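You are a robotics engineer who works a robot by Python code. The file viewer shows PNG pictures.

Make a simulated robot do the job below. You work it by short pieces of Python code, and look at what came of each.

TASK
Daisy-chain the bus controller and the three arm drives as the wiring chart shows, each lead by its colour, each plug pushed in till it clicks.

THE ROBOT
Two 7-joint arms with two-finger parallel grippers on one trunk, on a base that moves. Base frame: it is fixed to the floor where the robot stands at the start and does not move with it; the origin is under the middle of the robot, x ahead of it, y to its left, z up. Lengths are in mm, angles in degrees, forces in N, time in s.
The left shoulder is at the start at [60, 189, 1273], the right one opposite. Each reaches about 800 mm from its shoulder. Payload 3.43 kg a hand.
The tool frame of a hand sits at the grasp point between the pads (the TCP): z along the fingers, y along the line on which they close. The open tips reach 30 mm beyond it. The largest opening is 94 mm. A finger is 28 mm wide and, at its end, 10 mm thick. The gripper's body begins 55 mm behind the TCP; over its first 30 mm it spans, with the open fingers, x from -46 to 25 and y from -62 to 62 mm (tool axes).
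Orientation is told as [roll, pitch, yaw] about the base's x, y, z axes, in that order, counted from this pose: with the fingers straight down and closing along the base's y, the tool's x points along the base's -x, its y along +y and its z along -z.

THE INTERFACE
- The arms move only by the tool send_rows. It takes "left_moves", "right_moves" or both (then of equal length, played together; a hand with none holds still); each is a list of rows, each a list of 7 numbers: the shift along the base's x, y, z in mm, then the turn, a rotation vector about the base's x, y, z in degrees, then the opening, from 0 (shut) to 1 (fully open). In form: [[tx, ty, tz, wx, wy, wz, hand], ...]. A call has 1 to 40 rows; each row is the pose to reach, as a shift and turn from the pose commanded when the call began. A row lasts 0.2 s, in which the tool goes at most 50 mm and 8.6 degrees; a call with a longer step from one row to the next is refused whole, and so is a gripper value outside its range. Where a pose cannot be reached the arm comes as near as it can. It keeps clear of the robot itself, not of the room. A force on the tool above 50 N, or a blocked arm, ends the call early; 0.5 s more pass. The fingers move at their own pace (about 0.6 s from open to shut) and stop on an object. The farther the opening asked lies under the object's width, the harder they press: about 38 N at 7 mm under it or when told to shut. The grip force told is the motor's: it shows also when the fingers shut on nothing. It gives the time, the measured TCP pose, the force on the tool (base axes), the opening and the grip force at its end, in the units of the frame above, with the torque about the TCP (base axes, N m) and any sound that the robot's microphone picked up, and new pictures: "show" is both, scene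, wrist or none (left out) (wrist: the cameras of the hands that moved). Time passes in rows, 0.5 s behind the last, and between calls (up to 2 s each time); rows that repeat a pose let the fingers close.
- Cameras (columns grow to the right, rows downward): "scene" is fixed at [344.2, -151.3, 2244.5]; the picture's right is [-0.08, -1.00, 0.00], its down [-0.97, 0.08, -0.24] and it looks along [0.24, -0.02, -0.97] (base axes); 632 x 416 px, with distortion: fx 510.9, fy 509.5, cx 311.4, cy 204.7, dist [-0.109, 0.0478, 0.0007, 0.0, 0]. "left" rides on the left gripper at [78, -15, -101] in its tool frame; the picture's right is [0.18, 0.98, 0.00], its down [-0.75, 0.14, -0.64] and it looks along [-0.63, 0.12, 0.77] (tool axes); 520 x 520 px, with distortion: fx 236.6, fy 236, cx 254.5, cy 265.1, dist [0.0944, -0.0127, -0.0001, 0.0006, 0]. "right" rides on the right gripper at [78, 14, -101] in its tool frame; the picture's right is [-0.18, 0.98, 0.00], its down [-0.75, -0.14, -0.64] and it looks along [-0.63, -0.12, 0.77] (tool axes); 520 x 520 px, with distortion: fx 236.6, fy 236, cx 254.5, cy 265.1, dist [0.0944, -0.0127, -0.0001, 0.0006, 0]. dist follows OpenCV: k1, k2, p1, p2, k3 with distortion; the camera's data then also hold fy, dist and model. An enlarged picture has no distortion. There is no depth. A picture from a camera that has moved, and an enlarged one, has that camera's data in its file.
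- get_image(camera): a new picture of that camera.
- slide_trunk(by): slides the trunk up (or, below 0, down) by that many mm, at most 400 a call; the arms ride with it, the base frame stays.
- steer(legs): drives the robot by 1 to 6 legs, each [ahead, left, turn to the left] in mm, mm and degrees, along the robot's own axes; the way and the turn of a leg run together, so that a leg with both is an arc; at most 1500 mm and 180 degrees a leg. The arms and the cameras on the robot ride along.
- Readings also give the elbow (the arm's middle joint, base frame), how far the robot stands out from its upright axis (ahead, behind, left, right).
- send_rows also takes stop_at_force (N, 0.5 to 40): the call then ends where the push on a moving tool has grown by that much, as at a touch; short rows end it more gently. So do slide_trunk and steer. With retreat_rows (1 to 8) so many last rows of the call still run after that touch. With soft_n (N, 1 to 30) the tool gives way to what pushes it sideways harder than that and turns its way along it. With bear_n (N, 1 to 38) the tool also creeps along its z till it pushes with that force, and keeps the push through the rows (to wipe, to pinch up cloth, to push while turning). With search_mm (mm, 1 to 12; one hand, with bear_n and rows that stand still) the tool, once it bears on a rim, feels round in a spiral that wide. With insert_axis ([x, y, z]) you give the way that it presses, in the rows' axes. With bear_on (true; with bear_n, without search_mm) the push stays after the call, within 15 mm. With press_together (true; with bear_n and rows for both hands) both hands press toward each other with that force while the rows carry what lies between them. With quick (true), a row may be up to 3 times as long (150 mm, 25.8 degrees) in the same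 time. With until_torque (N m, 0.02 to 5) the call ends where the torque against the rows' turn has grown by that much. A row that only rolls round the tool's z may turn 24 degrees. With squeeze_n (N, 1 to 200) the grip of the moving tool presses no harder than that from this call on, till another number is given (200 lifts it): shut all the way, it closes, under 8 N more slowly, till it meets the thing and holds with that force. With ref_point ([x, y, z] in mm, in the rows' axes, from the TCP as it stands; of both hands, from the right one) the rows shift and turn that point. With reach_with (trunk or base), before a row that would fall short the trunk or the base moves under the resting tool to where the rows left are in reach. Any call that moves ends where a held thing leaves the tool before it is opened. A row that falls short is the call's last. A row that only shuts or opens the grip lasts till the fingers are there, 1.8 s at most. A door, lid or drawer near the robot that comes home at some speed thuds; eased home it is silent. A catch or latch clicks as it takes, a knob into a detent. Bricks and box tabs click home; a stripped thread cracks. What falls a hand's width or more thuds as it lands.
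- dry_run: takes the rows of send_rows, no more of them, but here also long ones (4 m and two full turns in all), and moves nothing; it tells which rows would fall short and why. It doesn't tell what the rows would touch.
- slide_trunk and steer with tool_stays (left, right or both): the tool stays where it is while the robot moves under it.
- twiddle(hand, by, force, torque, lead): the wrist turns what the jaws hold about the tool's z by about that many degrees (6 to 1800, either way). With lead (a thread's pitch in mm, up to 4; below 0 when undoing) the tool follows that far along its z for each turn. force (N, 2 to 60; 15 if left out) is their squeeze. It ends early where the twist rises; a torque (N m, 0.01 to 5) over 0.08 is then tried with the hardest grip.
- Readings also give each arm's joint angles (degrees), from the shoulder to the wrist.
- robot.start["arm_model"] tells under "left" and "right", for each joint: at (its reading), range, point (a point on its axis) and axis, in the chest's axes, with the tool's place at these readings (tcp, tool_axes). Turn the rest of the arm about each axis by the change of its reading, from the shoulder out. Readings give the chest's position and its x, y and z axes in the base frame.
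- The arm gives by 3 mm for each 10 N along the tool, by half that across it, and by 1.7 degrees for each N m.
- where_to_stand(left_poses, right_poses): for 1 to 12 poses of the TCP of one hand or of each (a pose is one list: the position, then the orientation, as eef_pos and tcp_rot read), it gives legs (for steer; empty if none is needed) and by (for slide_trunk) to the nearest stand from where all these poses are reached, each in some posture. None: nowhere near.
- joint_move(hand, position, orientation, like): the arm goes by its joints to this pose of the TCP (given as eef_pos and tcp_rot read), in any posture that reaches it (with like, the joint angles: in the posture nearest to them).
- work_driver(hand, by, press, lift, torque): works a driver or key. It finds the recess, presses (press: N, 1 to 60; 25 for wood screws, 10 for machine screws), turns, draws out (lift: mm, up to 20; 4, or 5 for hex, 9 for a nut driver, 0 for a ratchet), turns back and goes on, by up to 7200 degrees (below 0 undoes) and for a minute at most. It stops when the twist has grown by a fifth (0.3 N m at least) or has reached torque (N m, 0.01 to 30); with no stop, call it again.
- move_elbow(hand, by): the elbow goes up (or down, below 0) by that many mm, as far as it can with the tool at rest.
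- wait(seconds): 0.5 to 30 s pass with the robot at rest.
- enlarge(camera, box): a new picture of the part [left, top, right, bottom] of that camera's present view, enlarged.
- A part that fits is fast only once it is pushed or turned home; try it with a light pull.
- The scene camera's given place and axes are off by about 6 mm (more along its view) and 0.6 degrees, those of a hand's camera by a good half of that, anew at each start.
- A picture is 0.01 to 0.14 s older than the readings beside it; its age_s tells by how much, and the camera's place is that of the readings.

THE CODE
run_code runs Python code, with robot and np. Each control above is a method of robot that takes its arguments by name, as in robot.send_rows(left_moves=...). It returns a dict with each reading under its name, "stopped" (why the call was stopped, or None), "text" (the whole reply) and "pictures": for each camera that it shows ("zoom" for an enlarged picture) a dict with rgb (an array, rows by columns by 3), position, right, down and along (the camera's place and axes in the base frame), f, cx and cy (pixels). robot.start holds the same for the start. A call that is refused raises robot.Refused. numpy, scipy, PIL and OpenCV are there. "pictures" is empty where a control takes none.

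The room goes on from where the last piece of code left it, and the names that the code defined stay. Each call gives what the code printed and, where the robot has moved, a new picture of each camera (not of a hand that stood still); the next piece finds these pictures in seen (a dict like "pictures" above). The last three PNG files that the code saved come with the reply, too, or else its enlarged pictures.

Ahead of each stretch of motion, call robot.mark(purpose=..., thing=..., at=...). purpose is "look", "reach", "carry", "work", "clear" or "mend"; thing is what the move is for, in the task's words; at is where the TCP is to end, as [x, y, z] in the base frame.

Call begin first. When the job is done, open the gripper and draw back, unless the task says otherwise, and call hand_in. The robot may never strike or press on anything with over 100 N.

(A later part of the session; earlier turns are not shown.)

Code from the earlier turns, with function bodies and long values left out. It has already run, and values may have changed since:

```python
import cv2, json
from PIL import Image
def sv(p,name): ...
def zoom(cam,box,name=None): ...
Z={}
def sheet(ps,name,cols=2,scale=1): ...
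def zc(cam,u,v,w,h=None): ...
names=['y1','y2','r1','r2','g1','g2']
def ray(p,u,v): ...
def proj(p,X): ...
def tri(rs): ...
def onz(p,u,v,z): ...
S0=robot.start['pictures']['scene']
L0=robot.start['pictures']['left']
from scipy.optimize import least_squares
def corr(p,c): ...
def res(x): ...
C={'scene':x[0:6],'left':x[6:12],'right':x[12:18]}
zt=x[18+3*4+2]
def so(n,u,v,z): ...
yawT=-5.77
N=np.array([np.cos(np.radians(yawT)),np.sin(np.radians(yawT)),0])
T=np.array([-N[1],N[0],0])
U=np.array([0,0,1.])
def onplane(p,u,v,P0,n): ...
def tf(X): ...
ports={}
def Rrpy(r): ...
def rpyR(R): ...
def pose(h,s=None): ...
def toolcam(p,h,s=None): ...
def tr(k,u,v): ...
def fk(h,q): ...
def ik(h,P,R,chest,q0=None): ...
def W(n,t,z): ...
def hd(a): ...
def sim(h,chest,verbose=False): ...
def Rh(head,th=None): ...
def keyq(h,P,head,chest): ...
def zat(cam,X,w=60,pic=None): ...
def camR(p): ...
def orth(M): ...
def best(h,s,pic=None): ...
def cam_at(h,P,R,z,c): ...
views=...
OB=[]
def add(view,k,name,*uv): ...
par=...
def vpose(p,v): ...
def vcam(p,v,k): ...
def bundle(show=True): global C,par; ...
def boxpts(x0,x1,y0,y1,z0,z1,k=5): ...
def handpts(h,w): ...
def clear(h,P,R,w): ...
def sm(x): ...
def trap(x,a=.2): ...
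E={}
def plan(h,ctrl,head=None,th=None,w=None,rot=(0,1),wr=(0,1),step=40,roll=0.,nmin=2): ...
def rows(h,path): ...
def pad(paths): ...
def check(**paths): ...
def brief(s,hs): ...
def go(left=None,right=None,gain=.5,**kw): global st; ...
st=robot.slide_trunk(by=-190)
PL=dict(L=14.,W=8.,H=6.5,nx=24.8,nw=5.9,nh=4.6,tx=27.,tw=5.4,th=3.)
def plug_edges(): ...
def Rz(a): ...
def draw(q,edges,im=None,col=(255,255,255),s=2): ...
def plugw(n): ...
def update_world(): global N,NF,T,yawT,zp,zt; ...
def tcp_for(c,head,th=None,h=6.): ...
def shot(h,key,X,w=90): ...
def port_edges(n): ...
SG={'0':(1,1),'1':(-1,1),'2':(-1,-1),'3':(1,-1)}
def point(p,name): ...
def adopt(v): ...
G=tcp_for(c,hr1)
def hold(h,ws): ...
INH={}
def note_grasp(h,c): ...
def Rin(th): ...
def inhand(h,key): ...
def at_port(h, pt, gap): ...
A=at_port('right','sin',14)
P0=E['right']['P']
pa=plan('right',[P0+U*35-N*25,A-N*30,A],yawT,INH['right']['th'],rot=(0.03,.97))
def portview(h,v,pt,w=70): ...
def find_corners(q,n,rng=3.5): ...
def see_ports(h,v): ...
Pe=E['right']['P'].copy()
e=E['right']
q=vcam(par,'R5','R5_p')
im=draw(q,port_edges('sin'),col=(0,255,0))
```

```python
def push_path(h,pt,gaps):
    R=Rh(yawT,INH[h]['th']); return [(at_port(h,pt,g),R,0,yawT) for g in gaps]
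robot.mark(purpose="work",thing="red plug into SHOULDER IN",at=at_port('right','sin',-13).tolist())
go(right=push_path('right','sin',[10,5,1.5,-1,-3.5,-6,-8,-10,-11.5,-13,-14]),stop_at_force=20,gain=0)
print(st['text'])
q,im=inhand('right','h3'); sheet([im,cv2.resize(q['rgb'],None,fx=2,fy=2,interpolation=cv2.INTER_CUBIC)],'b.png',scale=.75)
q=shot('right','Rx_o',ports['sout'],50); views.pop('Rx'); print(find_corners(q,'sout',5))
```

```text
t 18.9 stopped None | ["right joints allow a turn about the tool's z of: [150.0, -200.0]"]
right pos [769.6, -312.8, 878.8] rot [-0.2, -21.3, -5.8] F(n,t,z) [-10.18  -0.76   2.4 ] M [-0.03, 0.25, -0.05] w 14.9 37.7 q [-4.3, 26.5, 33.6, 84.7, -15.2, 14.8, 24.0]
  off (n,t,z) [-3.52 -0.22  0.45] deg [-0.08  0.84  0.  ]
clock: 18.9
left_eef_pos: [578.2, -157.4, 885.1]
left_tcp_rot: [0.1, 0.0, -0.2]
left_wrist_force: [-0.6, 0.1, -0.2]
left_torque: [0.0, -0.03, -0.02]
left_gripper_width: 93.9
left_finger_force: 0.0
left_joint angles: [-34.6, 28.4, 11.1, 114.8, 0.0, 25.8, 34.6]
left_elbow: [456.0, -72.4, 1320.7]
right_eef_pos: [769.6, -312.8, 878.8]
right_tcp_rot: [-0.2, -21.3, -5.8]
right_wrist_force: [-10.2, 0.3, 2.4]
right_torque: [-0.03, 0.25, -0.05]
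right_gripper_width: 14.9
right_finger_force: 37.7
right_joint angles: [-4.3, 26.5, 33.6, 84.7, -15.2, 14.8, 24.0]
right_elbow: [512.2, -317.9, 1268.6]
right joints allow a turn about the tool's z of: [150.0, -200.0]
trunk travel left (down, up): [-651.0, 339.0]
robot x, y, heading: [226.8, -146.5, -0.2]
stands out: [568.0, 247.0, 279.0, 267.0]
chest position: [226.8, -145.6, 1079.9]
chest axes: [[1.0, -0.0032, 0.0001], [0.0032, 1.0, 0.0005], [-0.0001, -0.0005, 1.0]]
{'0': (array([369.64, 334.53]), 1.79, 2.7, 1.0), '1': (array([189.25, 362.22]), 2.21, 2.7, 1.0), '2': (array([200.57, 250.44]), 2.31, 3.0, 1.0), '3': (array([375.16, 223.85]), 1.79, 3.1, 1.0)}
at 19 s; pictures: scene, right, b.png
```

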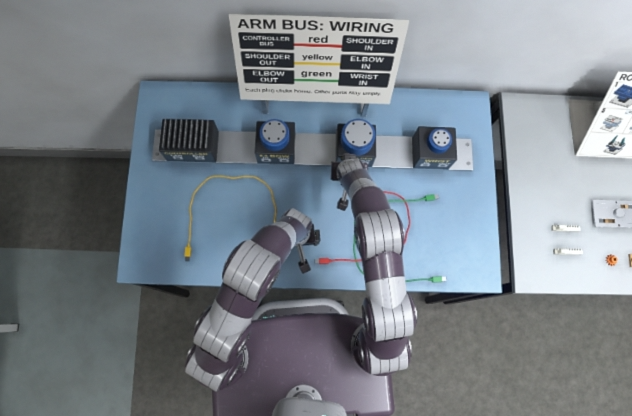

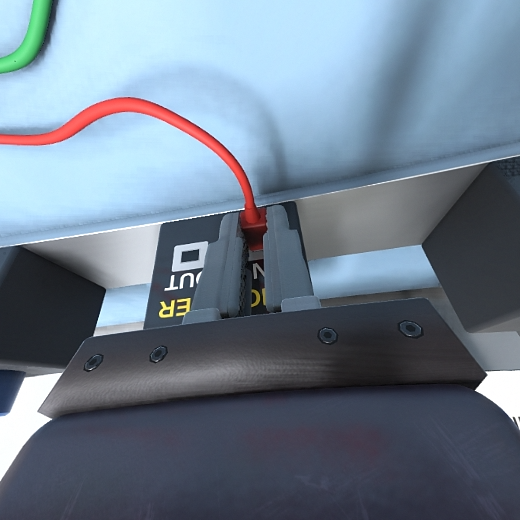

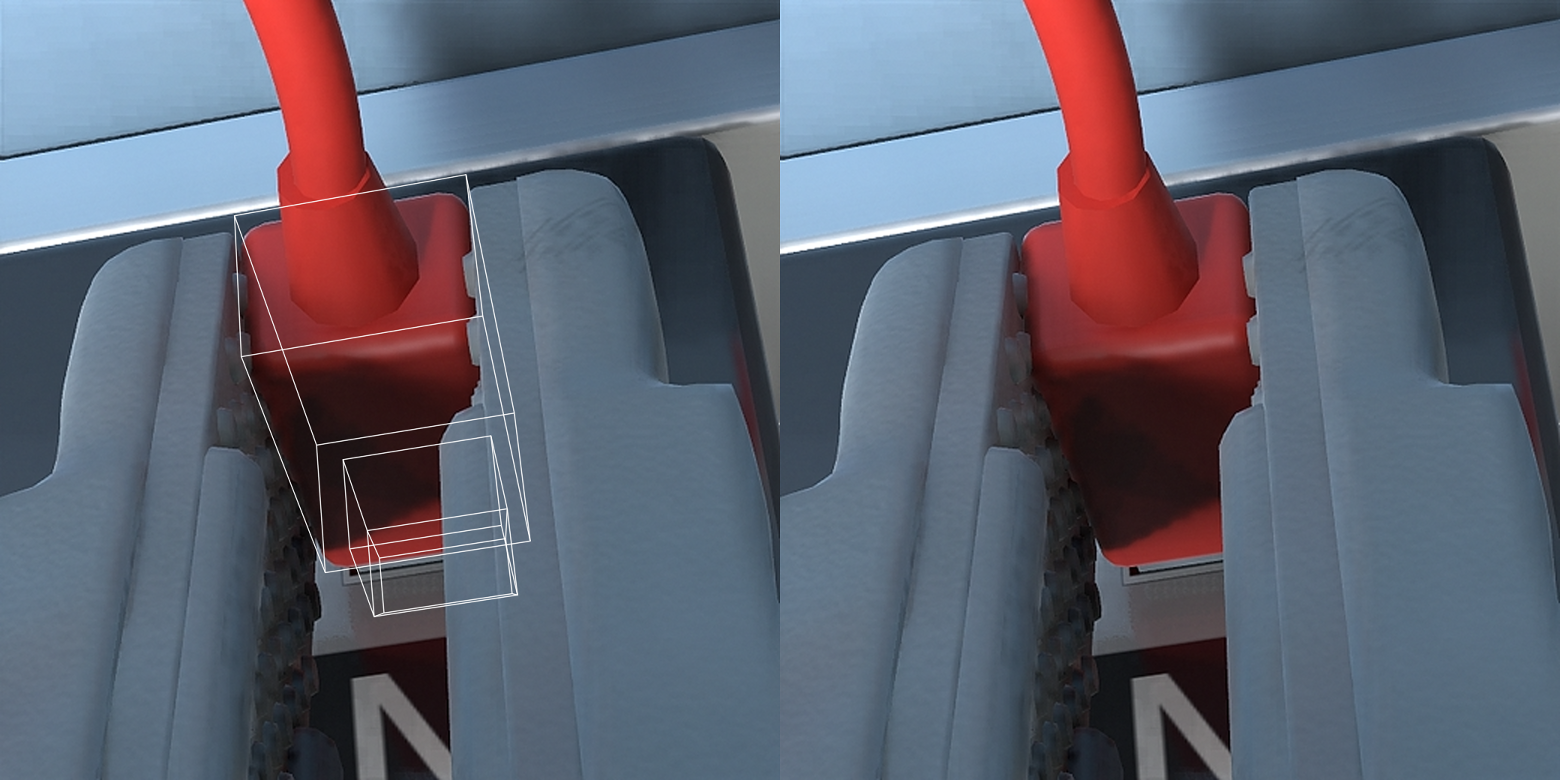

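```python
go(right=push_path('right','sin',[-15.2,-16.4,-17.5,-18.5]),stop_at_force=15,gain=0)
def look_in(h,key):
    q,im=inhand(h,key); sheet([im,cv2.resize(q['rgb'],None,fx=2,fy=2,interpolation=cv2.INTER_CUBIC)],'b.png',scale=.75)
look_in('right','h4')
```

```text
t 19.9 stopped None | ["right joints allow a turn about the tool's z of: [150.0, -200.0]", 'heard: snap']
right pos [774.2, -313.3, 878.3] rot [-0.2, -21.2, -5.8] F(n,t,z) [-9.82 -1.32  0.7 ] M [0.0, 0.24, -0.07] w 14.9 37.5 q [-4.2, 27.2, 33.0, 84.0, -14.5, 15.3, 23.1]
  off (n,t,z) [-3.66 -0.21  0.58] deg [-0.04  0.94  0.01]
at 20 s; pictures: scene, right, b.png
```

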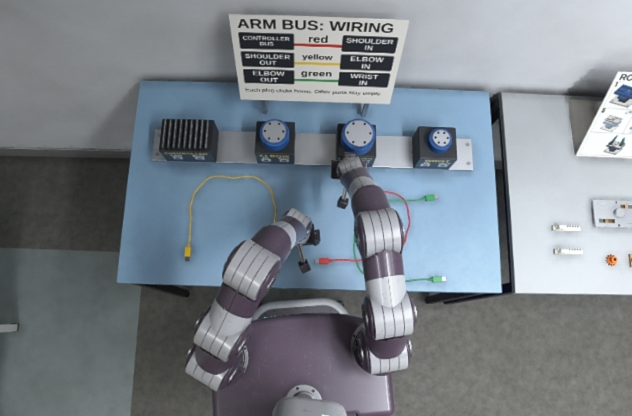

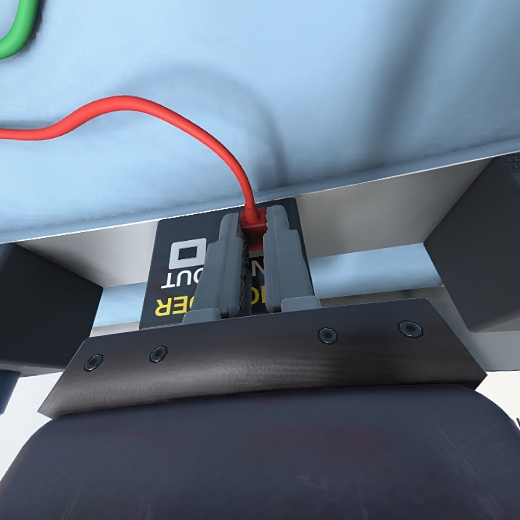

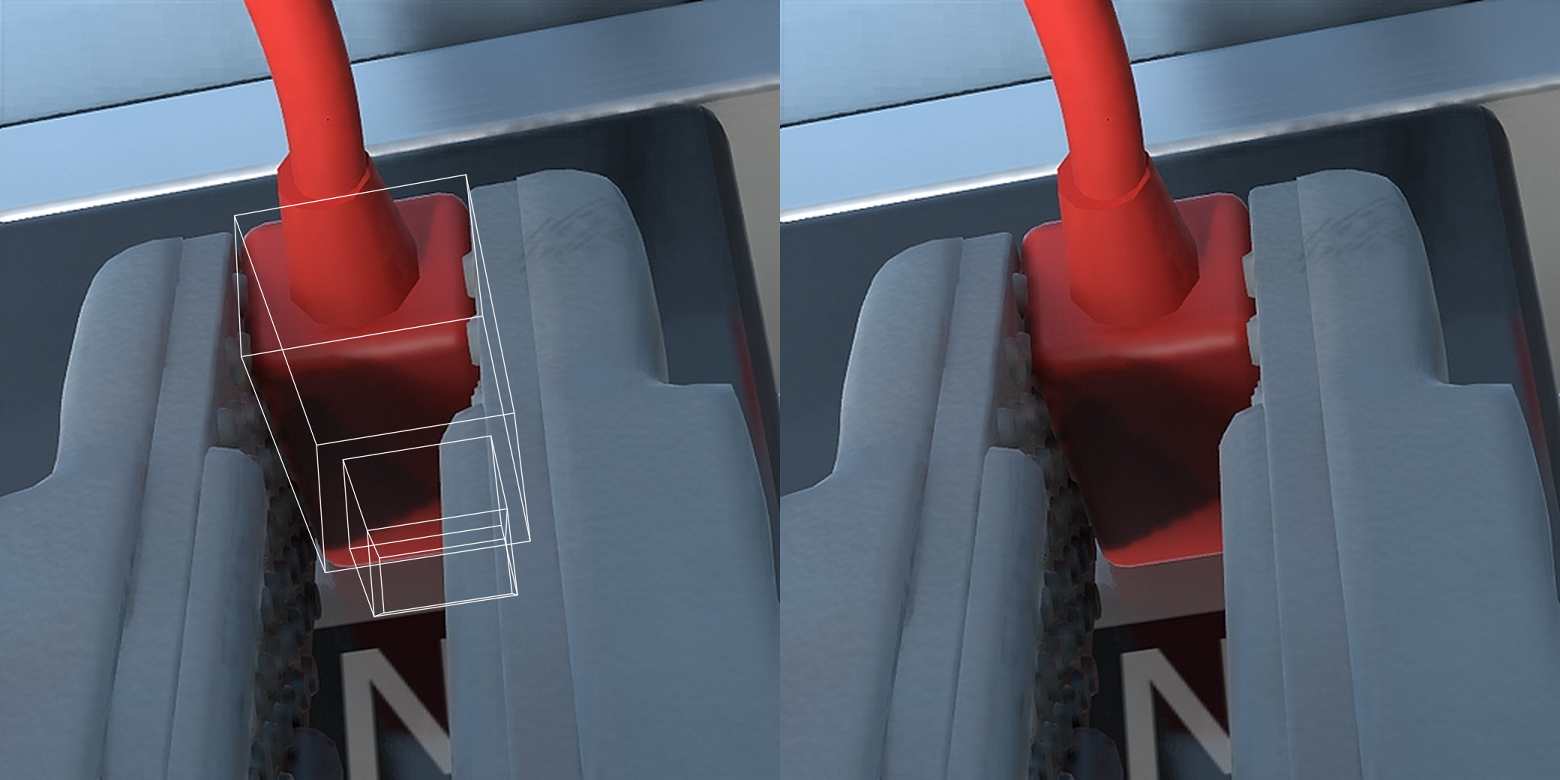

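```python
def depth(h,other):
    e=E[h]; q0=cam_at(h,e['Pm'],e['Rm'],L0,C[h]); u,v=proj(q0,ports[other]); q=cam_at(h,e['Pm'],e['Rm'],zc(h,u,v,50),C[h])
    f=find_corners(q,other,5); d=np.mean([x[1:3] for x in f.values()],0) if f else None
    print('body front to face (reading)',NF-(e['Pm']+e['Rm']@(INH[h]['c']+Rin(INH[h]['th'])@[14,0,0]))@N,'corner shift',d)
depth('right','sout')
go(right=push_path('right','sin',[-15,-12.8]),gain=0)
depth('right','sout'); look_in('right','h5')
```

```text
body front to face (reading) -1.3705139976290184 corner shift [-0.07  0.7 ]
t 20.6 stopped None | ["right joints allow a turn about the tool's z of: [150.0, -200.0]"]
right pos [774.0, -313.3, 878.0] rot [-0.1, -21.6, -5.7] F(n,t,z) [-1.65 -1.58 -4.  ] M [-0.06, 0.12, -0.06] w 14.9 37.8 q [-4.2, 26.4, 33.7, 84.6, -15.5, 14.4, 24.2]
  off (n,t,z) [ 1.5  -0.35  0.16] deg [0.01 0.48 0.07]
body front to face (reading) -1.0622075792473424 corner shift [-0.28  0.38]
at 21 s; pictures: scene, b.png
```

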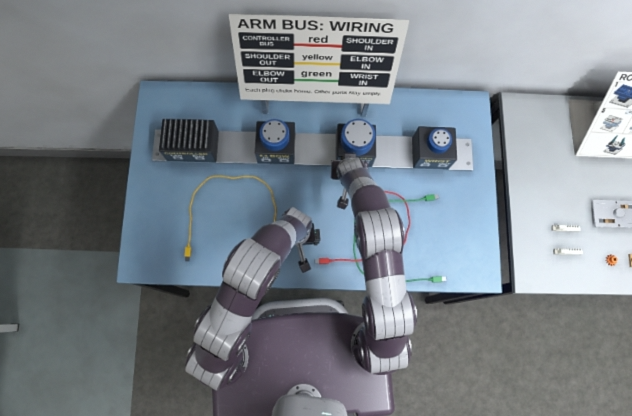

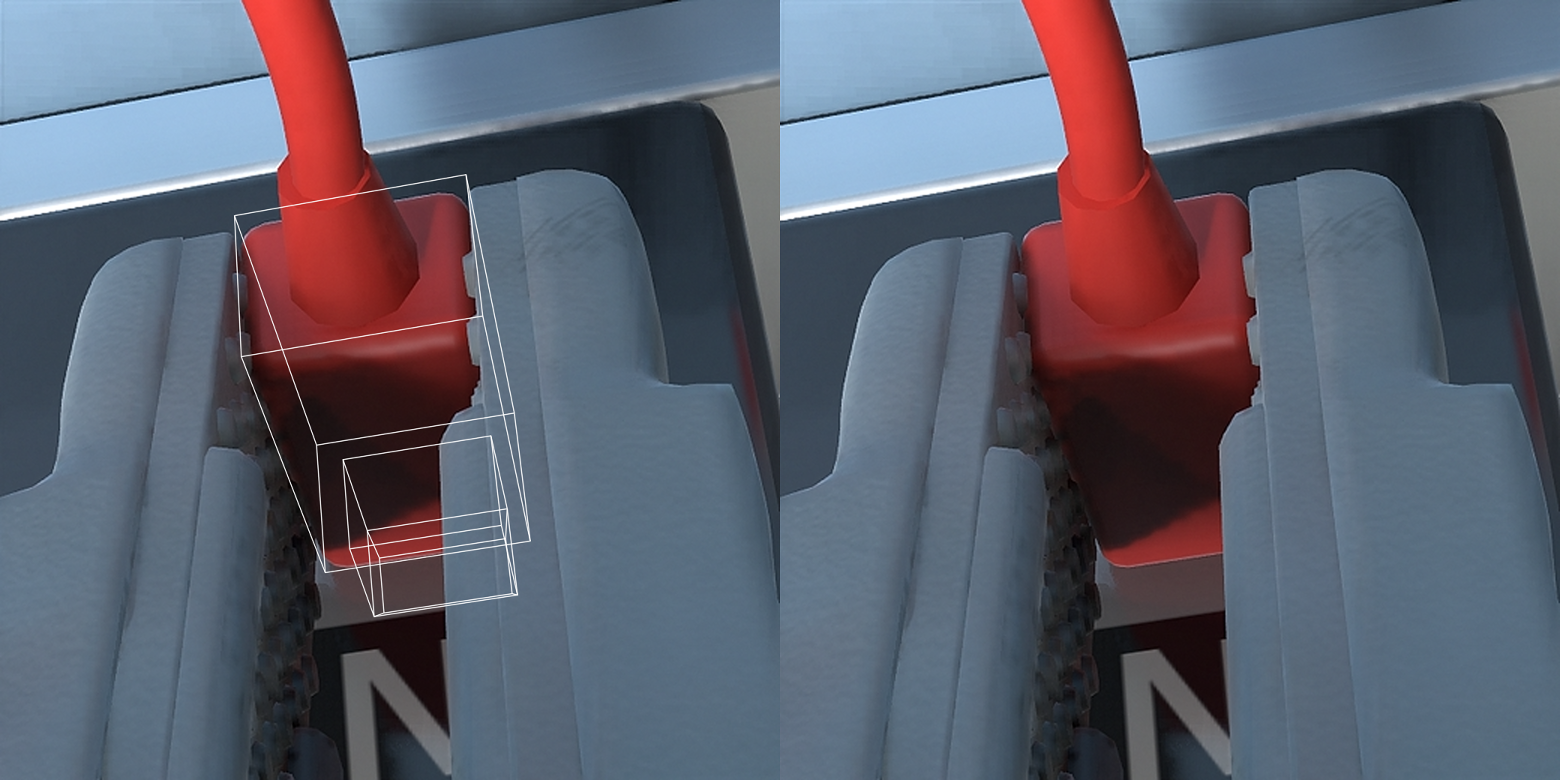

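```python
go(right=push_path('right','sin',[-9.5]),gain=0)
depth('right','sout'); look_in('right','h5')
```

```text
t 21.2 stopped None | ["right joints allow a turn about the tool's z of: [150.0, -210.0]"]
right pos [772.5, -313.6, 877.9] rot [0.1, -22.1, -5.7] F(n,t,z) [ 9.41 -1.54 -7.  ] M [-0.08, -0.03, -0.07] w 14.9 38.0 q [-4.3, 25.6, 34.4, 85.1, -16.6, 13.5, 25.4]
  off (n,t,z) [ 4.58 -0.53 -0.13] deg [0.05 0.06 0.07]
body front to face (reading) -1.0454529430177217 corner shift [-0.4  0.3]
at 21 s; pictures: scene, b.png
```

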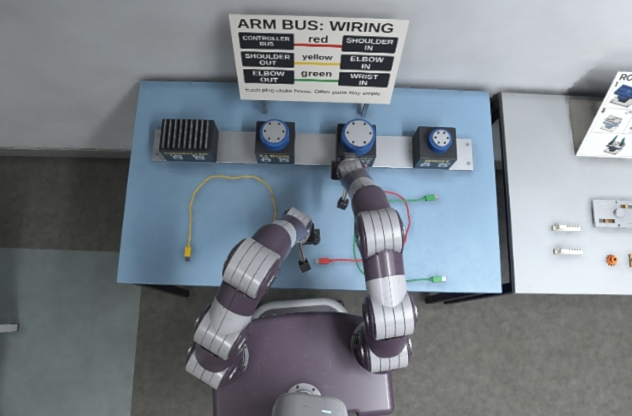

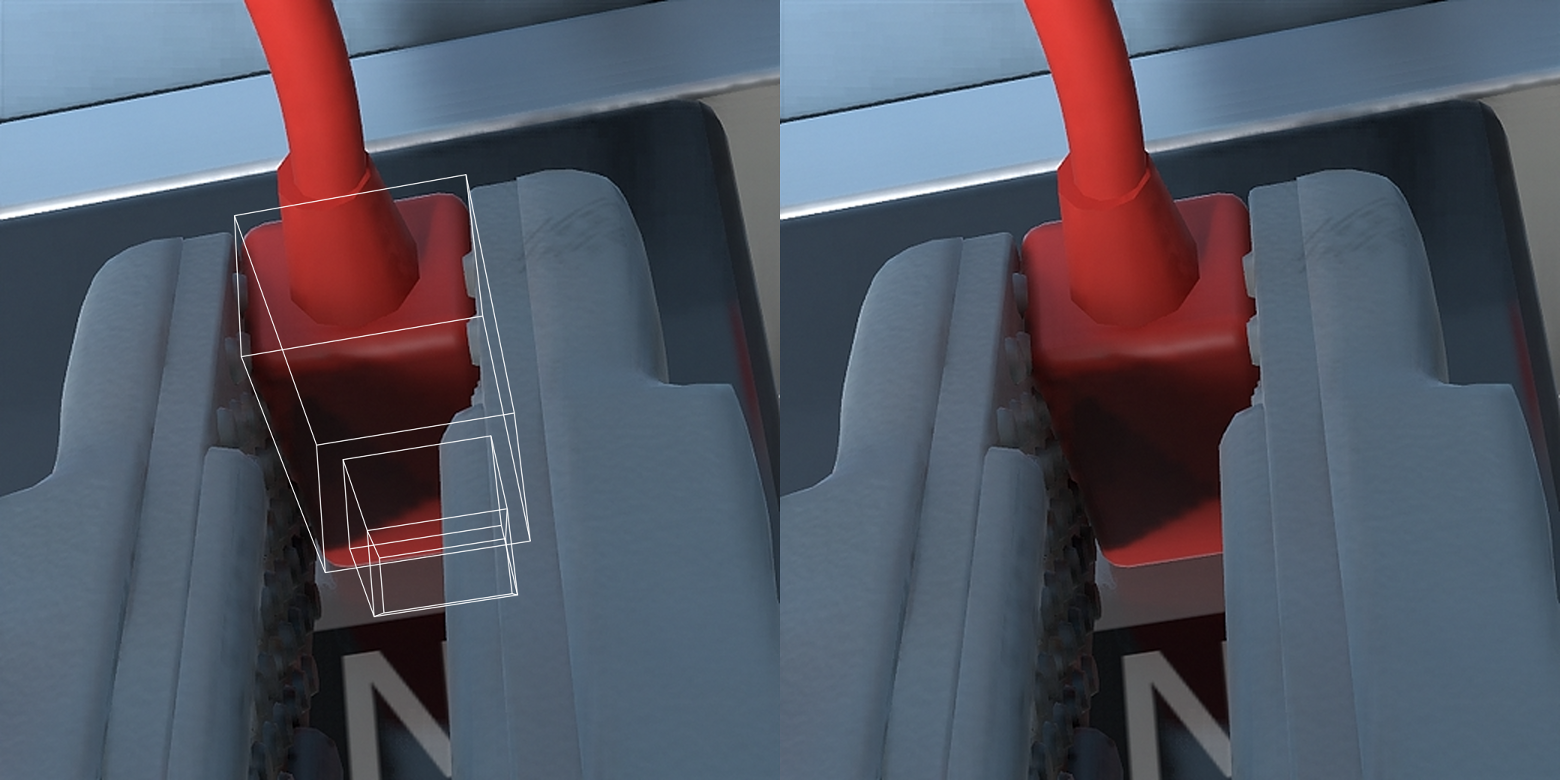

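```python
def release_path(h,pt,ctrl,head,**kw):
    R=Rh(yawT,INH[h]['th']); P=at_port(h,pt,-12); keep=E[h]
    pre=[(P,R,20,yawT),(P,R,42,yawT)]
    E[h]=dict(P=P,R=R,w=42,head=yawT); p=plan(h,[P+U*45-N*25]+ctrl,head,**kw); E[h]=keep
    return pre+p
Wt=W(715,-490,925)
pa=release_path('right','sin',[W(735,-260,945),Wt],yawT-45,rot=(.35,1)); check(right=pa)
print([tf(p[0]).round().tolist() for p in pa])
robot.mark(purpose="clear",thing="red plug in SHOULDER IN",at=Wt.tolist())
go(right=pa)
G=tcp_for(np.r_[par['r2'][:2],zt+6],par['r2'][2])
adopt('L2')
pb=plan('left',[G+U*55+T*20,G+U*25],par['r2'][2],w=42); check(left=pb)
sv(zoom('scene',[290,140,470,295]),'a.png')
```

```text
right 13 rows; clearance devices/table [ 3.73 45.34] end [71.3  92.51]
every row is in reach
[[799.0, -231.0, 878.0], [799.0, -231.0, 878.0], [796.0, -231.0, 884.0], [785.0, -235.0, 900.0], [766.0, -254.0, 919.0], [751.0, -286.0, 928.0], [740.0, -321.0, 932.0], [732.0, -357.0, 932.0], [726.0, -394.0, 931.0], [721.0, -430.0, 930.0], [717.0, -463.0, 927.0], [716.0, -483.0, 926.0], [715.0, -490.0, 925.0]]
t 24.4 stopped None | ["right joints allow a turn about the tool's z of: [130.0, -230.0]"]
right pos [658.3, -562.9, 926.0] rot [0.1, -21.9, -51.1] F(n,t,z) [-0.2  -0.02  0.4 ] M [-0.03, -0.02, 0.0] w 41.9 0.1 q [27.8, 9.9, 40.4, 92.2, -26.3, 19.0, 46.6]
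  off (n,t,z) [-1.87 -2.76  0.87] deg [ 0.18 -0.01 -0.14]
left 13 rows; clearance devices/table [194.85  26.5 ] end [228.78  26.5 ]
every row is in reach
at 24 s; pictures: scene, right, a.png
```

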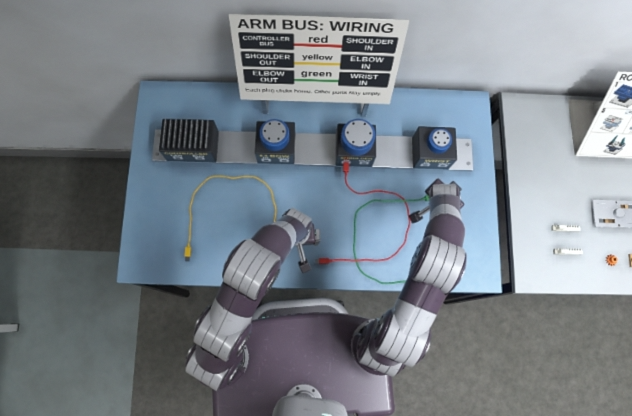

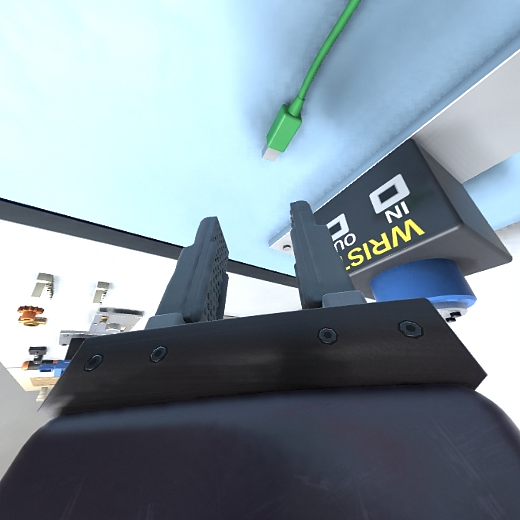

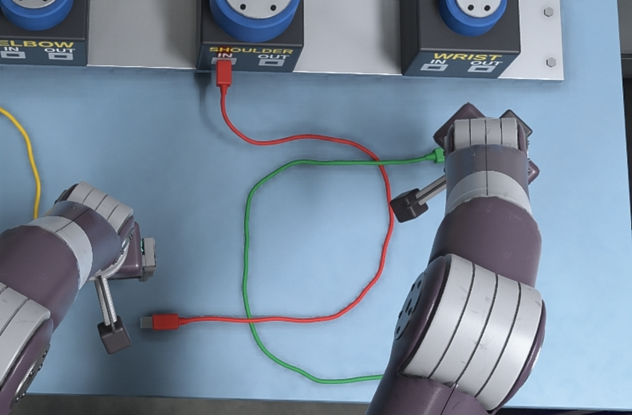

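```python
from scipy import ndimage as ndi
rng_=np.random.default_rng(0); sph=rng_.normal(size=(120,3)); sph/=np.linalg.norm(sph,axis=1)[:,None]
rr=1.5; BODY=np.vstack([np.array([a*(13.9-rr),b*(7.92-rr),c_*(6-rr)])+rr*sph for a in(-1,1) for b in(-1,1) for c_ in(-1,1)])
def cmask(rgb,col):
    r,g,b=cv2.GaussianBlur(rgb,(0,0),.8).astype(float).transpose(2,0,1)
    s_={'r':(r-(g+b)/2)/(r+g+b+20)-.08,'y':((r+g)/2-b)/(r+g+b+20)-.08,'g':(g-b)/(r+g+b+20)-.04}[col]
    return s_>0
def fit_plug(qs,col,x0):
    D=[]
    for q in qs: m=cmask(q['rgb'],col); D.append(np.where(m,.5-ndi.distance_transform_edt(m),ndi.distance_transform_edt(~m)-.5))
    x=np.array(x0,float)
    for sc in(3,1,.4,.2):
        pts=[]
        for q in qs:
            uv=proj(q,BODY@Rz(x[2]).T+[x[0],x[1],zt+6]); hi=cv2.convexHull(uv.astype(np.float32),returnPoints=False)[:,0]; hi=np.r_[hi,hi[0]]
            L=np.r_[0,np.cumsum(np.linalg.norm(np.diff(uv[hi],axis=0),axis=1))]; s_=np.linspace(0,L[-1],120)
            pts.append(np.array([np.interp(s_,L,BODY[hi,i]) for i in range(3)]).T)
        def f(x):
            r=[]
            for q,d,p in zip(qs,D,pts):
                c=np.array([x[0],x[1],zt+6]); uv=proj(q,p@Rz(x[2]).T+c); r.append(ndi.map_coordinates(d,[uv[:,1],uv[:,0]],order=1,mode='nearest')*((c-q['position'])@q['along'])/q['f'])
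            return np.concatenate(r)
        s=least_squares(f,x,loss='cauchy',f_scale=sc,diff_step=1e-5); x=s.x
    print('plug',x,'table frame',tf([x[0],x[1],0])[:2],round(x[2]-yawT,1),'median res',round(np.median(np.abs(s.fun)),2))
    return x
def plugx(x): return plug_edges()@Rz(x[2]).T+[x[0],x[1],zt+6]
def scene_at(X,w=40):
    u,v=proj(corr(S0,C['scene']),X); return corr(zc('scene',u,v,w),C['scene'])
def hand_at(h,X,w=90):
    e=E[h]; u,v=proj(cam_at(h,e['P'],e['R'],L0,C[h]),X); u,v=np.clip([u,v],w/2,520-w/2); return cam_at(h,e['P'],e['R'],zc(h,u,v,w),C[h])
see_ports('right','R6'); bundle(False); update_world(); adopt('R6'); adopt('L2'); print(par['V.R6'],par['face'])
now={n:par[n].copy() for n in names}
X=np.r_[now['r2'][:2],zt+6]-T*3
qa=scene_at(X); qb=hand_at('left',X,110)
xa=fit_plug([qa],'r',now['r2']); xb=fit_plug([qb],'r',xa)
sheet([draw(qa,plugx(xa),s=1),draw(qb,plugx(xb),s=1)],'a.png')
```

```text
win {'0': (0.79, 0.8, 1.0), '1': (0.91, 0.9, 1.0), '2': (0.91, 0.9, 1.0), '3': (0.79, 0.8, 1.0)}
wout {'0': (0.99, 1.0, 1.0), '3': (0.99, 1.0, 1.0)}
[-0.46 -0.23 -0.29  0.05  0.01 -0.05] [827.44  -5.89 849.27]
plug [ 526.34 -230.49   88.54] table frame [ 547.2  -175.29] 94.4 median res 0.09
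plug [ 526.3  -233.07   88.6 ] table frame [ 547.43 -177.87] 94.5 median res 0.14
at 24 s; pictures: a.png
```

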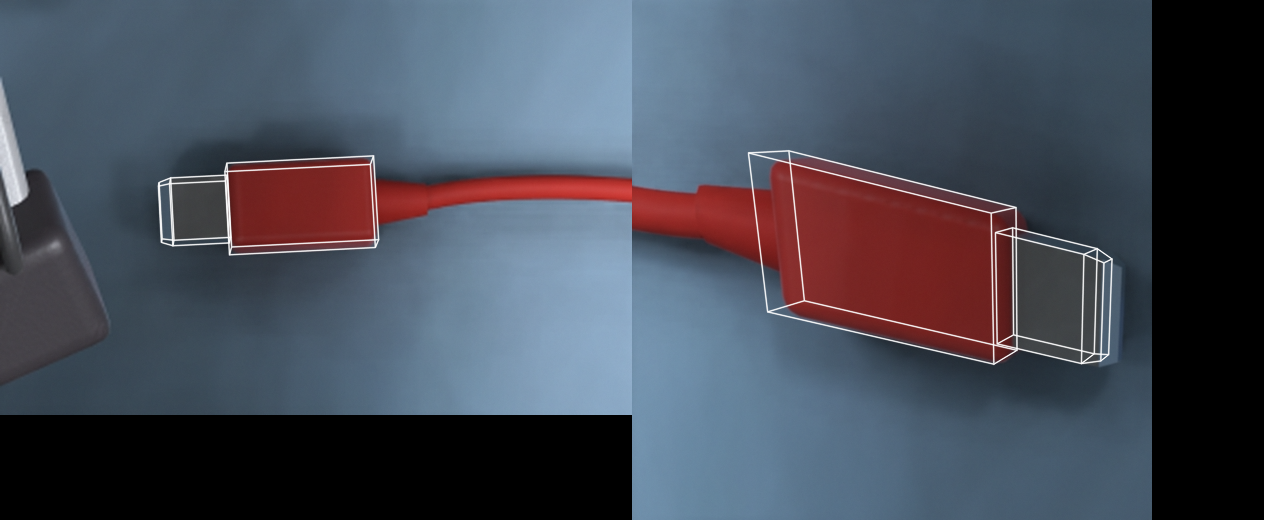

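```python
def fit_plug(qs,col,x0):
    D=[]
    for q in qs: m=cmask(q['rgb'],col); D.append(ndi.gaussian_filter(np.where(m,.5-ndi.distance_transform_edt(m),ndi.distance_transform_edt(~m)-.5),1))
    x=np.array(x0,float); tail=np.vstack([[-14,0,0]+5.5*sph*[0,1,1],[-35,0,0]+5.5*sph])
    for sc in(4,1.5,.6):
        pts=[]
        for q in qs:
            c=[x[0],x[1],zt+6]; uv=proj(q,BODY@Rz(x[2]).T+c); hi=cv2.convexHull(uv.astype(np.float32),returnPoints=False)[:,0]; hi=np.r_[hi,hi[0]]
            L=np.r_[0,np.cumsum(np.linalg.norm(np.diff(uv[hi],axis=0),axis=1))]; s_=np.linspace(0,L[-1],120)
            p=np.array([np.interp(s_,L,BODY[hi,i]) for i in range(3)]).T
            th=cv2.convexHull(proj(q,tail@Rz(x[2]).T+c).astype(np.float32))
            pts.append(p[[cv2.pointPolygonTest(th,(float(u),float(v)),False)<0 for u,v in proj(q,p@Rz(x[2]).T+c)]])
        def f(dx):
            r=[]; y=x+dx
            for q,d,p in zip(qs,D,pts):
                c=np.array([y[0],y[1],zt+6]); uv=proj(q,p@Rz(y[2]).T+c); r.append(ndi.map_coordinates(d,[uv[:,1],uv[:,0]],order=1,mode='nearest')*((c-q['position'])@q['along'])/q['f'])
            return np.concatenate(r)
        s=least_squares(f,np.zeros(3),loss='cauchy',f_scale=sc); x=x+s.x
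    print('plug',x,'table frame',tf([x[0],x[1],0])[:2],round(x[2]-yawT,1),'median res',round(np.median(np.abs(s.fun)),2))
    return x
now['r2']=fit_plug([qb],'r',xa)
G=tcp_for(np.r_[now['r2'][:2],zt+6],now['r2'][2])
pb=plan('left',[G+U*55+T*20,G+U*22],now['r2'][2],w=42)
robot.mark(purpose="reach",thing="red lead's other plug",at=G.tolist())
go(left=pb)
X=np.r_[now['r2'][:2],zt+6]; qb=hand_at('left',X,90); xb=fit_plug([qb],'r',now['r2'])
Image.fromarray(draw(qb,plugx(xb))).save('a.png')
```

```text
plug [ 526.33 -232.82   88.68] table frame [ 547.43 -177.62] 94.6 median res 0.17
t 28.0 stopped None | ["left joints allow a turn about the tool's z of: [330.0, -10.0]"]
left pos [526.4, -244.5, 856.2] rot [0.1, -22.3, 88.7] F(n,t,z) [-0.01  0.1   1.  ] M [0.02, -0.01, 0.02] w 41.9 0.1 q [-56.9, 42.7, 13.2, 91.1, -15.5, 52.6, 157.3]
  off (n,t,z) [0.85 2.13 0.85] deg [0.28 0.08 0.1 ]
plug [ 525.22 -230.59   88.65] table frame [ 546.1  -175.51] 94.5 median res 0.06
at 28 s; pictures: scene, left, a.png
```

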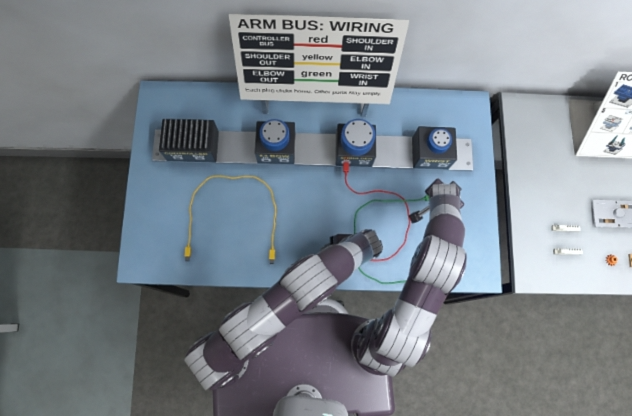

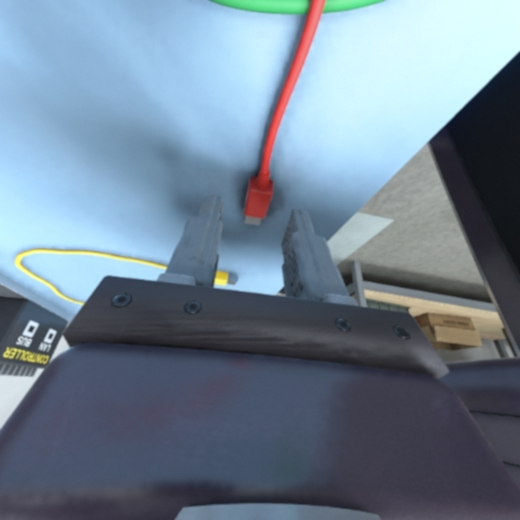

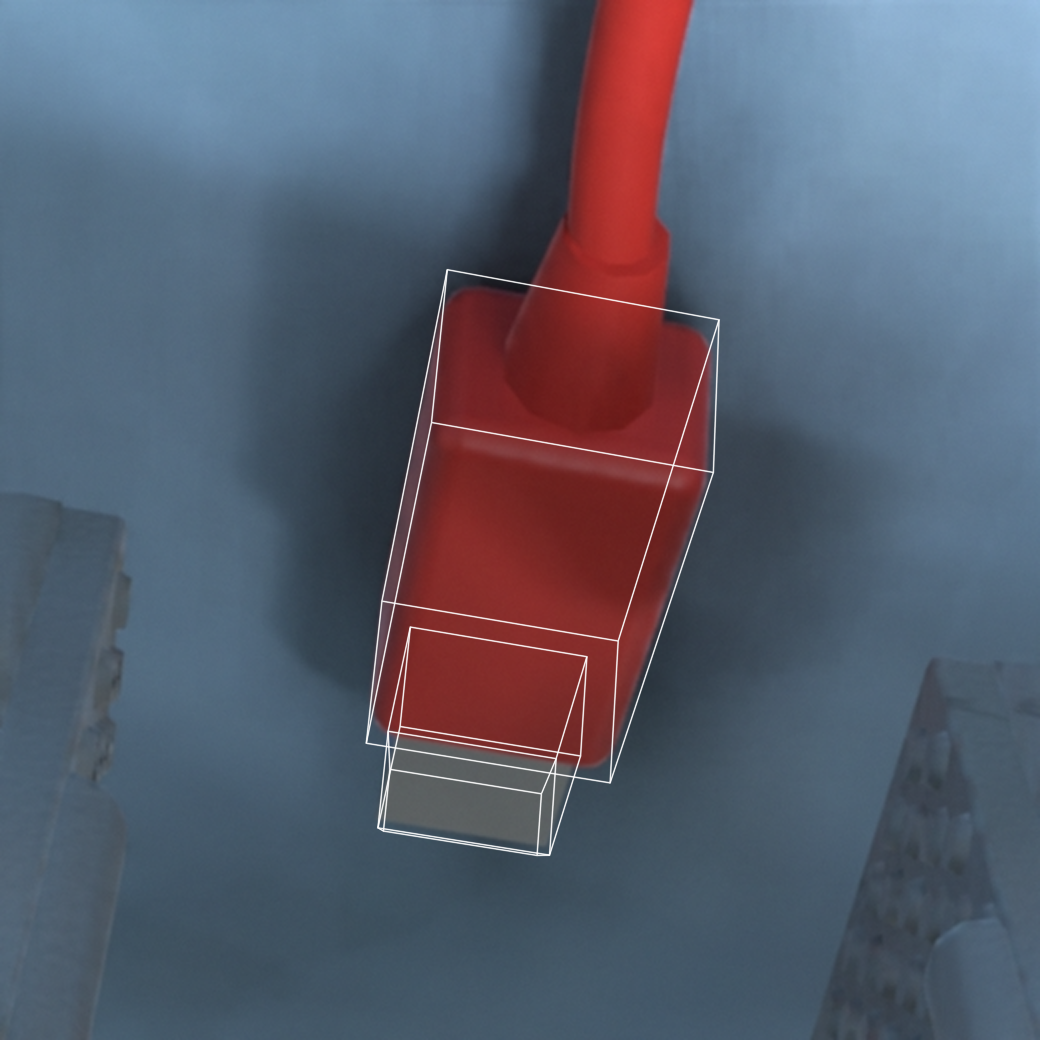

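```python
see_ports('left','L3')
par['r2b']=now['r2'].copy(); Z['L3_r2']=qb
add('L3','L3_r2','r2b.r',(381/2,821/2)); add('L3','L3_r2','r2b.l',(550/2,847/2))
Z['S_r2b']=zc('scene',*proj(corr(S0,C['scene']),np.r_[par['r2'][:2],zt+6]-T*3),40)
bundle(False); update_world(); adopt('L3'); print(par['V.L3'],par['r2b'],zt,C['left'])
def grasp(h,x,hover=None):
    c=np.r_[x[:2],zt+6]; G=tcp_for(c,x[2]); p=plan(h,[G],x[2],step=12); P,R,_,a=p[-1]
    go(**{h:p+[(P,R,24,a),(P,R,0,a)]},stop_at_force=6,gain=.1); note_grasp(h,c)
qb=hand_at('left',X,90); xb=fit_plug([qb],'r',now['r2']); xb=(xb+par['r2b'])/2
grasp('left',xb); look_in('left','h6')
```

```text
lan {'0': (2.8, -1.51, 0.98), '1': (2.9, -1.51, 0.98), '2': (2.9, -1.49, 0.98), '3': (2.8, -1.59, 0.98)}
bus {'0': (2.6, -1.51, 0.99), '1': (2.7, -1.41, 0.99), '2': (2.7, -1.49, 0.99), '3': (2.6, -1.49, 0.99)}
[ 0.38 -0.25  0.44  0.04 -0.04 -0.03] [ 525.79 -231.29   89.18] 799.3912095714845 [ 0.02  4.18 -3.11 -0.23  0.09  0.15]
plug [ 525.62 -230.4    88.4 ] table frame [ 546.42 -175.44] 94.3 median res 0.07
t 30.3 stopped None | ["left joints allow a turn about the tool's z of: [330.0, -10.0]"]
left pos [524.0, -242.8, 835.3] rot [0.0, -22.0, 88.6] F(n,t,z) [0.3  0.03 0.2 ] M [0.0, 0.02, 0.0] w 14.7 38.0 q [-57.1, 44.8, 14.8, 90.7, -16.1, 49.2, 158.5]
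  off (n,t,z) [-1.21  1.23  0.27] deg [ 0.02  0.   -0.16]
in hand {'c': array([-1.46,  0.  , 31.42]), 'th': np.float64(22.001519760440523)}
at 30 s; pictures: scene, left, b.png
```

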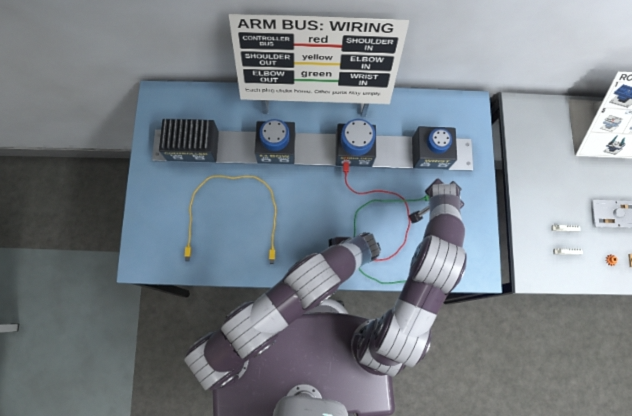

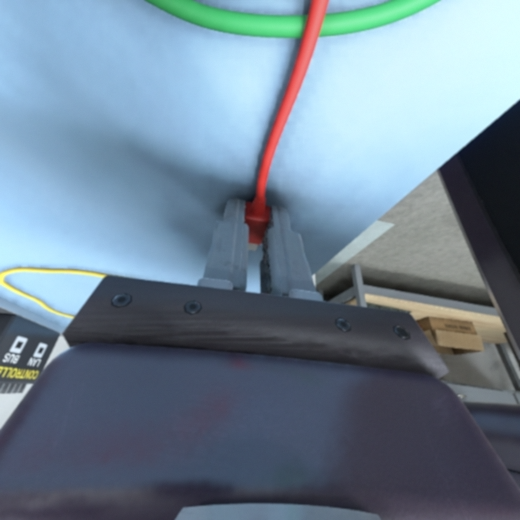

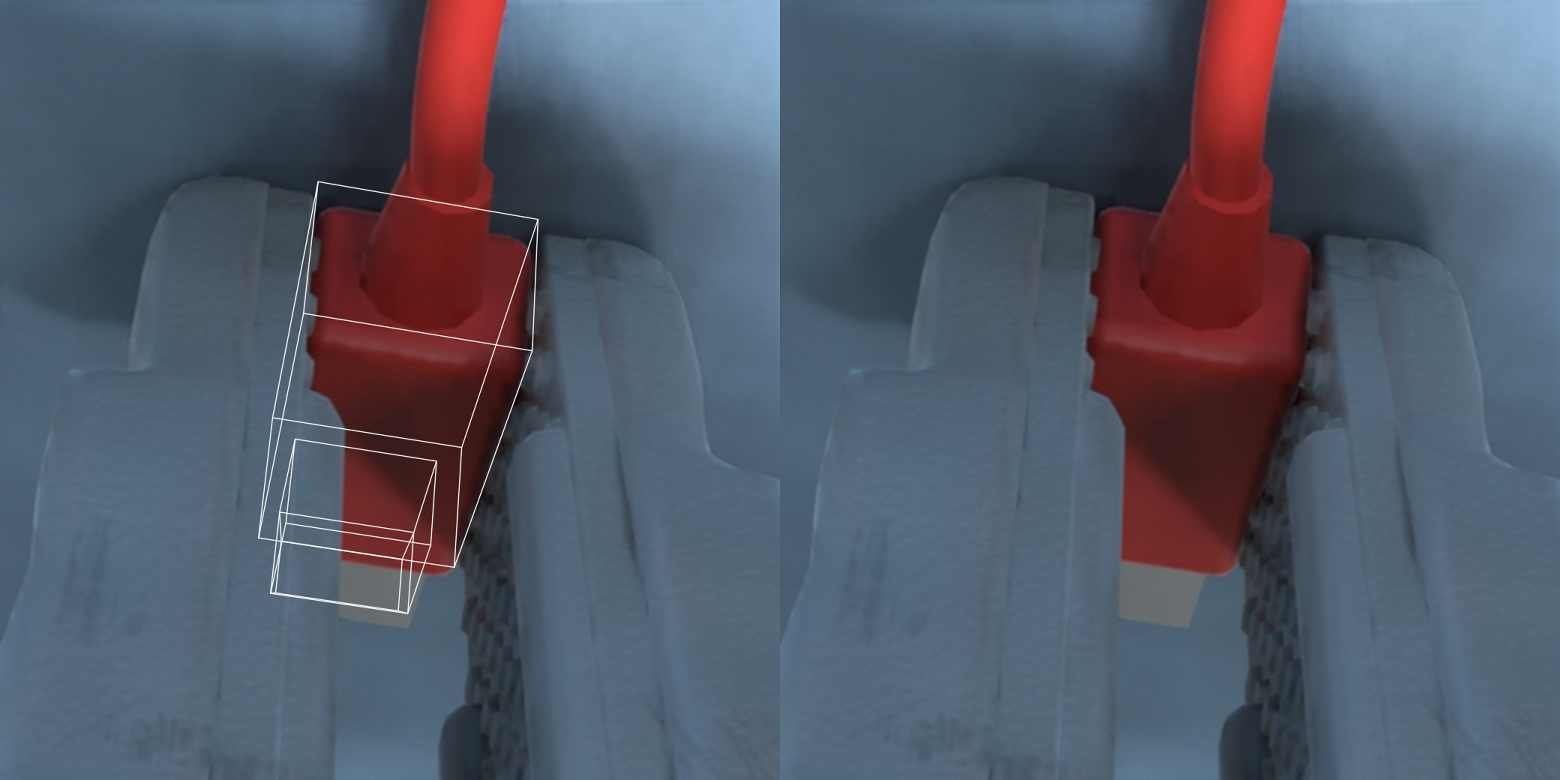

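```python
def fix_inhand(h,key,u,v):
    q=cam_at(h,np.zeros(3),np.eye(3),Z[key],C[h]); o,d=ray(q,u,v)
    X=INH[h]['c']+Rin(INH[h]['th'])@[PL['nx'],5.85*(1 if h=='left' else -1),PL['nh']]
    s_=o+d*((X-o)@d)-X; INH[h]['c']=INH[h]['c']+s_; print('shift in plug axes',Rin(INH[h]['th']).T@s_)
fix_inhand('left','h6',408/1.5,628/1.5)
A=at_port('left','bus',15); P0=E['left']['P']
pa=plan('left',[P0+U*80+N*20,W(680,20,930),A-N*60+U*5,A],yawT,INH['left']['th'],rot=(0.08,.97)); check(left=pa)
robot.mark(purpose="carry",thing="red lead's plug to CONTROLLER BUS",at=A.tolist())
go(left=pa)
see_ports('left','L4')
look_in('left','h7')
```

```text
shift in plug axes [0.64 0.37 1.11]
left 16 rows; clearance devices/table [31.55  6.26] end [31.55 44.34]
every row is in reach
t 34.5 stopped None | ["left joints allow a turn about the tool's z of: [130.0, -210.0]"]
left pos [784.1, 110.0, 875.7] rot [0.0, -21.9, -5.7] F(n,t,z) [-0.57  0.65 -0.3 ] M [0.0, 0.0, 0.01] w 14.7 38.3 q [10.0, 51.9, -12.9, 108.8, 27.3, 12.4, -41.2]
  off (n,t,z) [-1.97  1.14 -1.17] deg [0.03 0.21 0.22]
lan {'0': (-1.1, 1.49, 0.99), '2': (-0.8, 1.71, 0.93), '3': (-1.2, 1.71, 0.99)}
bus {'0': (-0.1, 1.49, 1.0), '3': (-0.1, 1.61, 1.0)}
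at 35 s; pictures: scene, left, b.png
```

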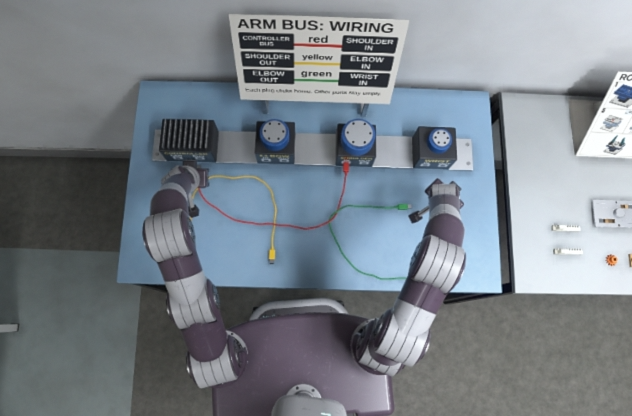

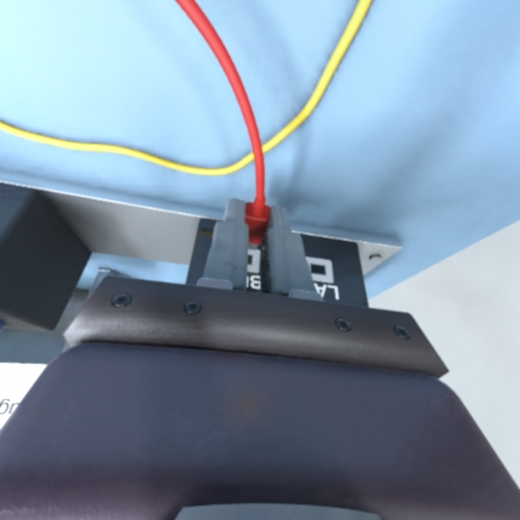

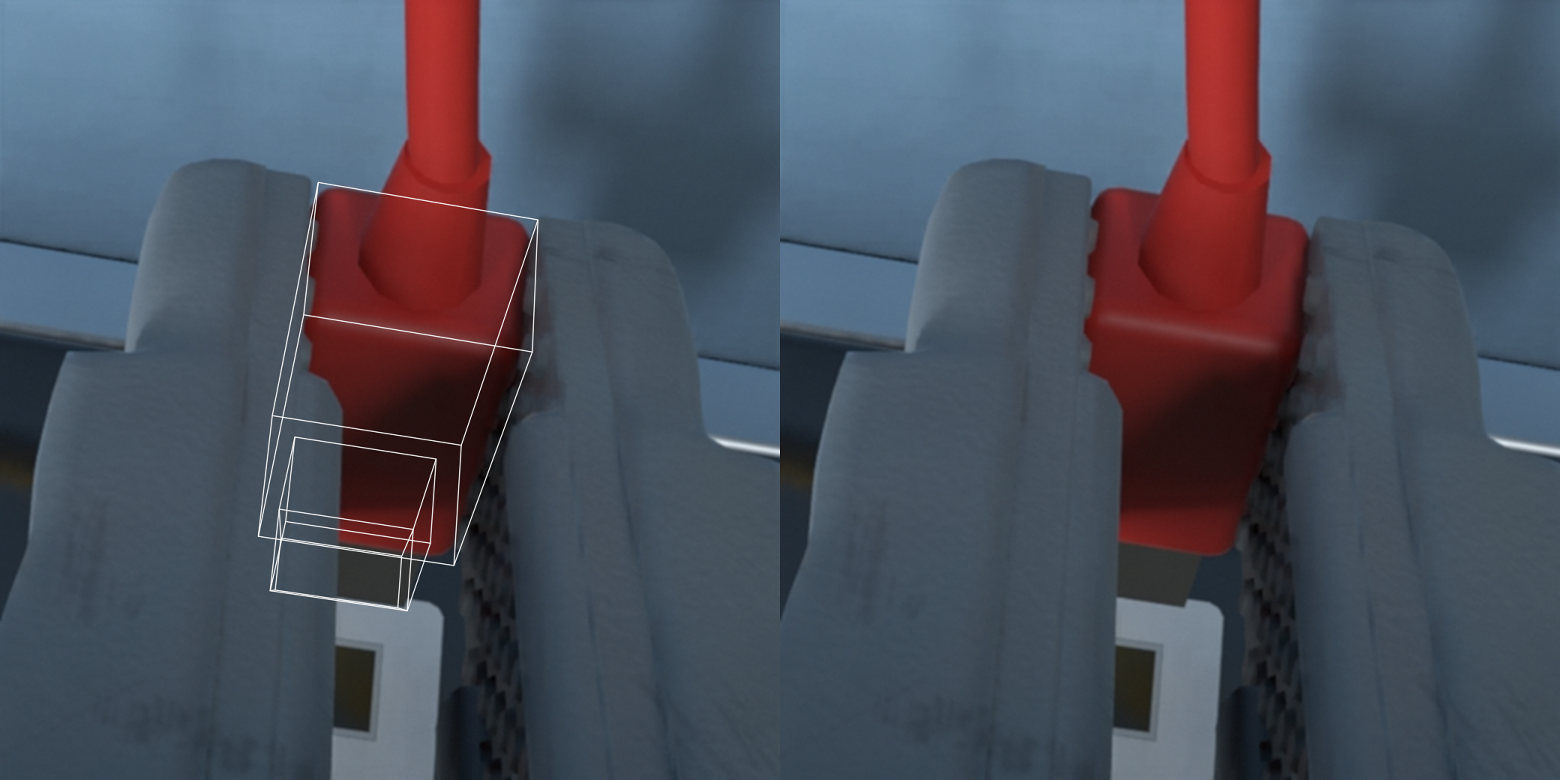

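```python
OB[:]=[o for o in OB if not(o[0]=='L4' and o[2]=='lan.2')]
fix_inhand('left','h7',405/1.5,607/1.5)
def settle(h,v,pt):
    Pe=E[h]['P'].copy(); bundle(False); update_world(); adopt(v)
    print('moved est',tf(E[h]['P']-Pe),'vs reading',tf(E[h]['P']-E[h]['Pm']),rpyR(E[h]['R']),par['face'],zt,C[h])
    print('to go',tf(at_port(h,pt,0)-E[h]['P']))
    print([(o[2],(proj(vcam(par,v,o[1]),point(par,o[2]))-o[3]).round(1).tolist()) for o in OB if o[0]==v])
settle('left','L4','bus'); fix_inhand('left','h7',405/1.5,607/1.5)
print({n:par[n].round(1)[0] for n in ports})
```

```text
shift in plug axes [-0.12 -0.07 -0.21]
moved est [-1.15 -0.06 -0.36] vs reading [-0.16 -0.63  0.23] [ -0.01 -21.87  -5.72] [827.74  -5.94 849.5 ] 799.5800665934273 [ 0.08  4.18 -3.46 -0.25  0.06  0.19]
to go [17.96 -0.3   1.33]
[('lan.0', [-0.3, 0.3]), ('lan.3', [0.8, -0.6]), ('bus.0', [-0.2, 0.0]), ('bus.3', [-0.2, 0.0])]
shift in plug axes [0.02 0.   0.04]
{'lan': np.float64(253.7), 'bus': np.float64(190.0), 'ein': np.float64(-1.5), 'eout': np.float64(-53.3), 'sin': np.float64(-231.0), 'sout': np.float64(-282.9), 'win': np.float64(-460.5), 'wout': np.float64(-512.3)}
at 35 s; pictures: none, as the robot has not moved
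```

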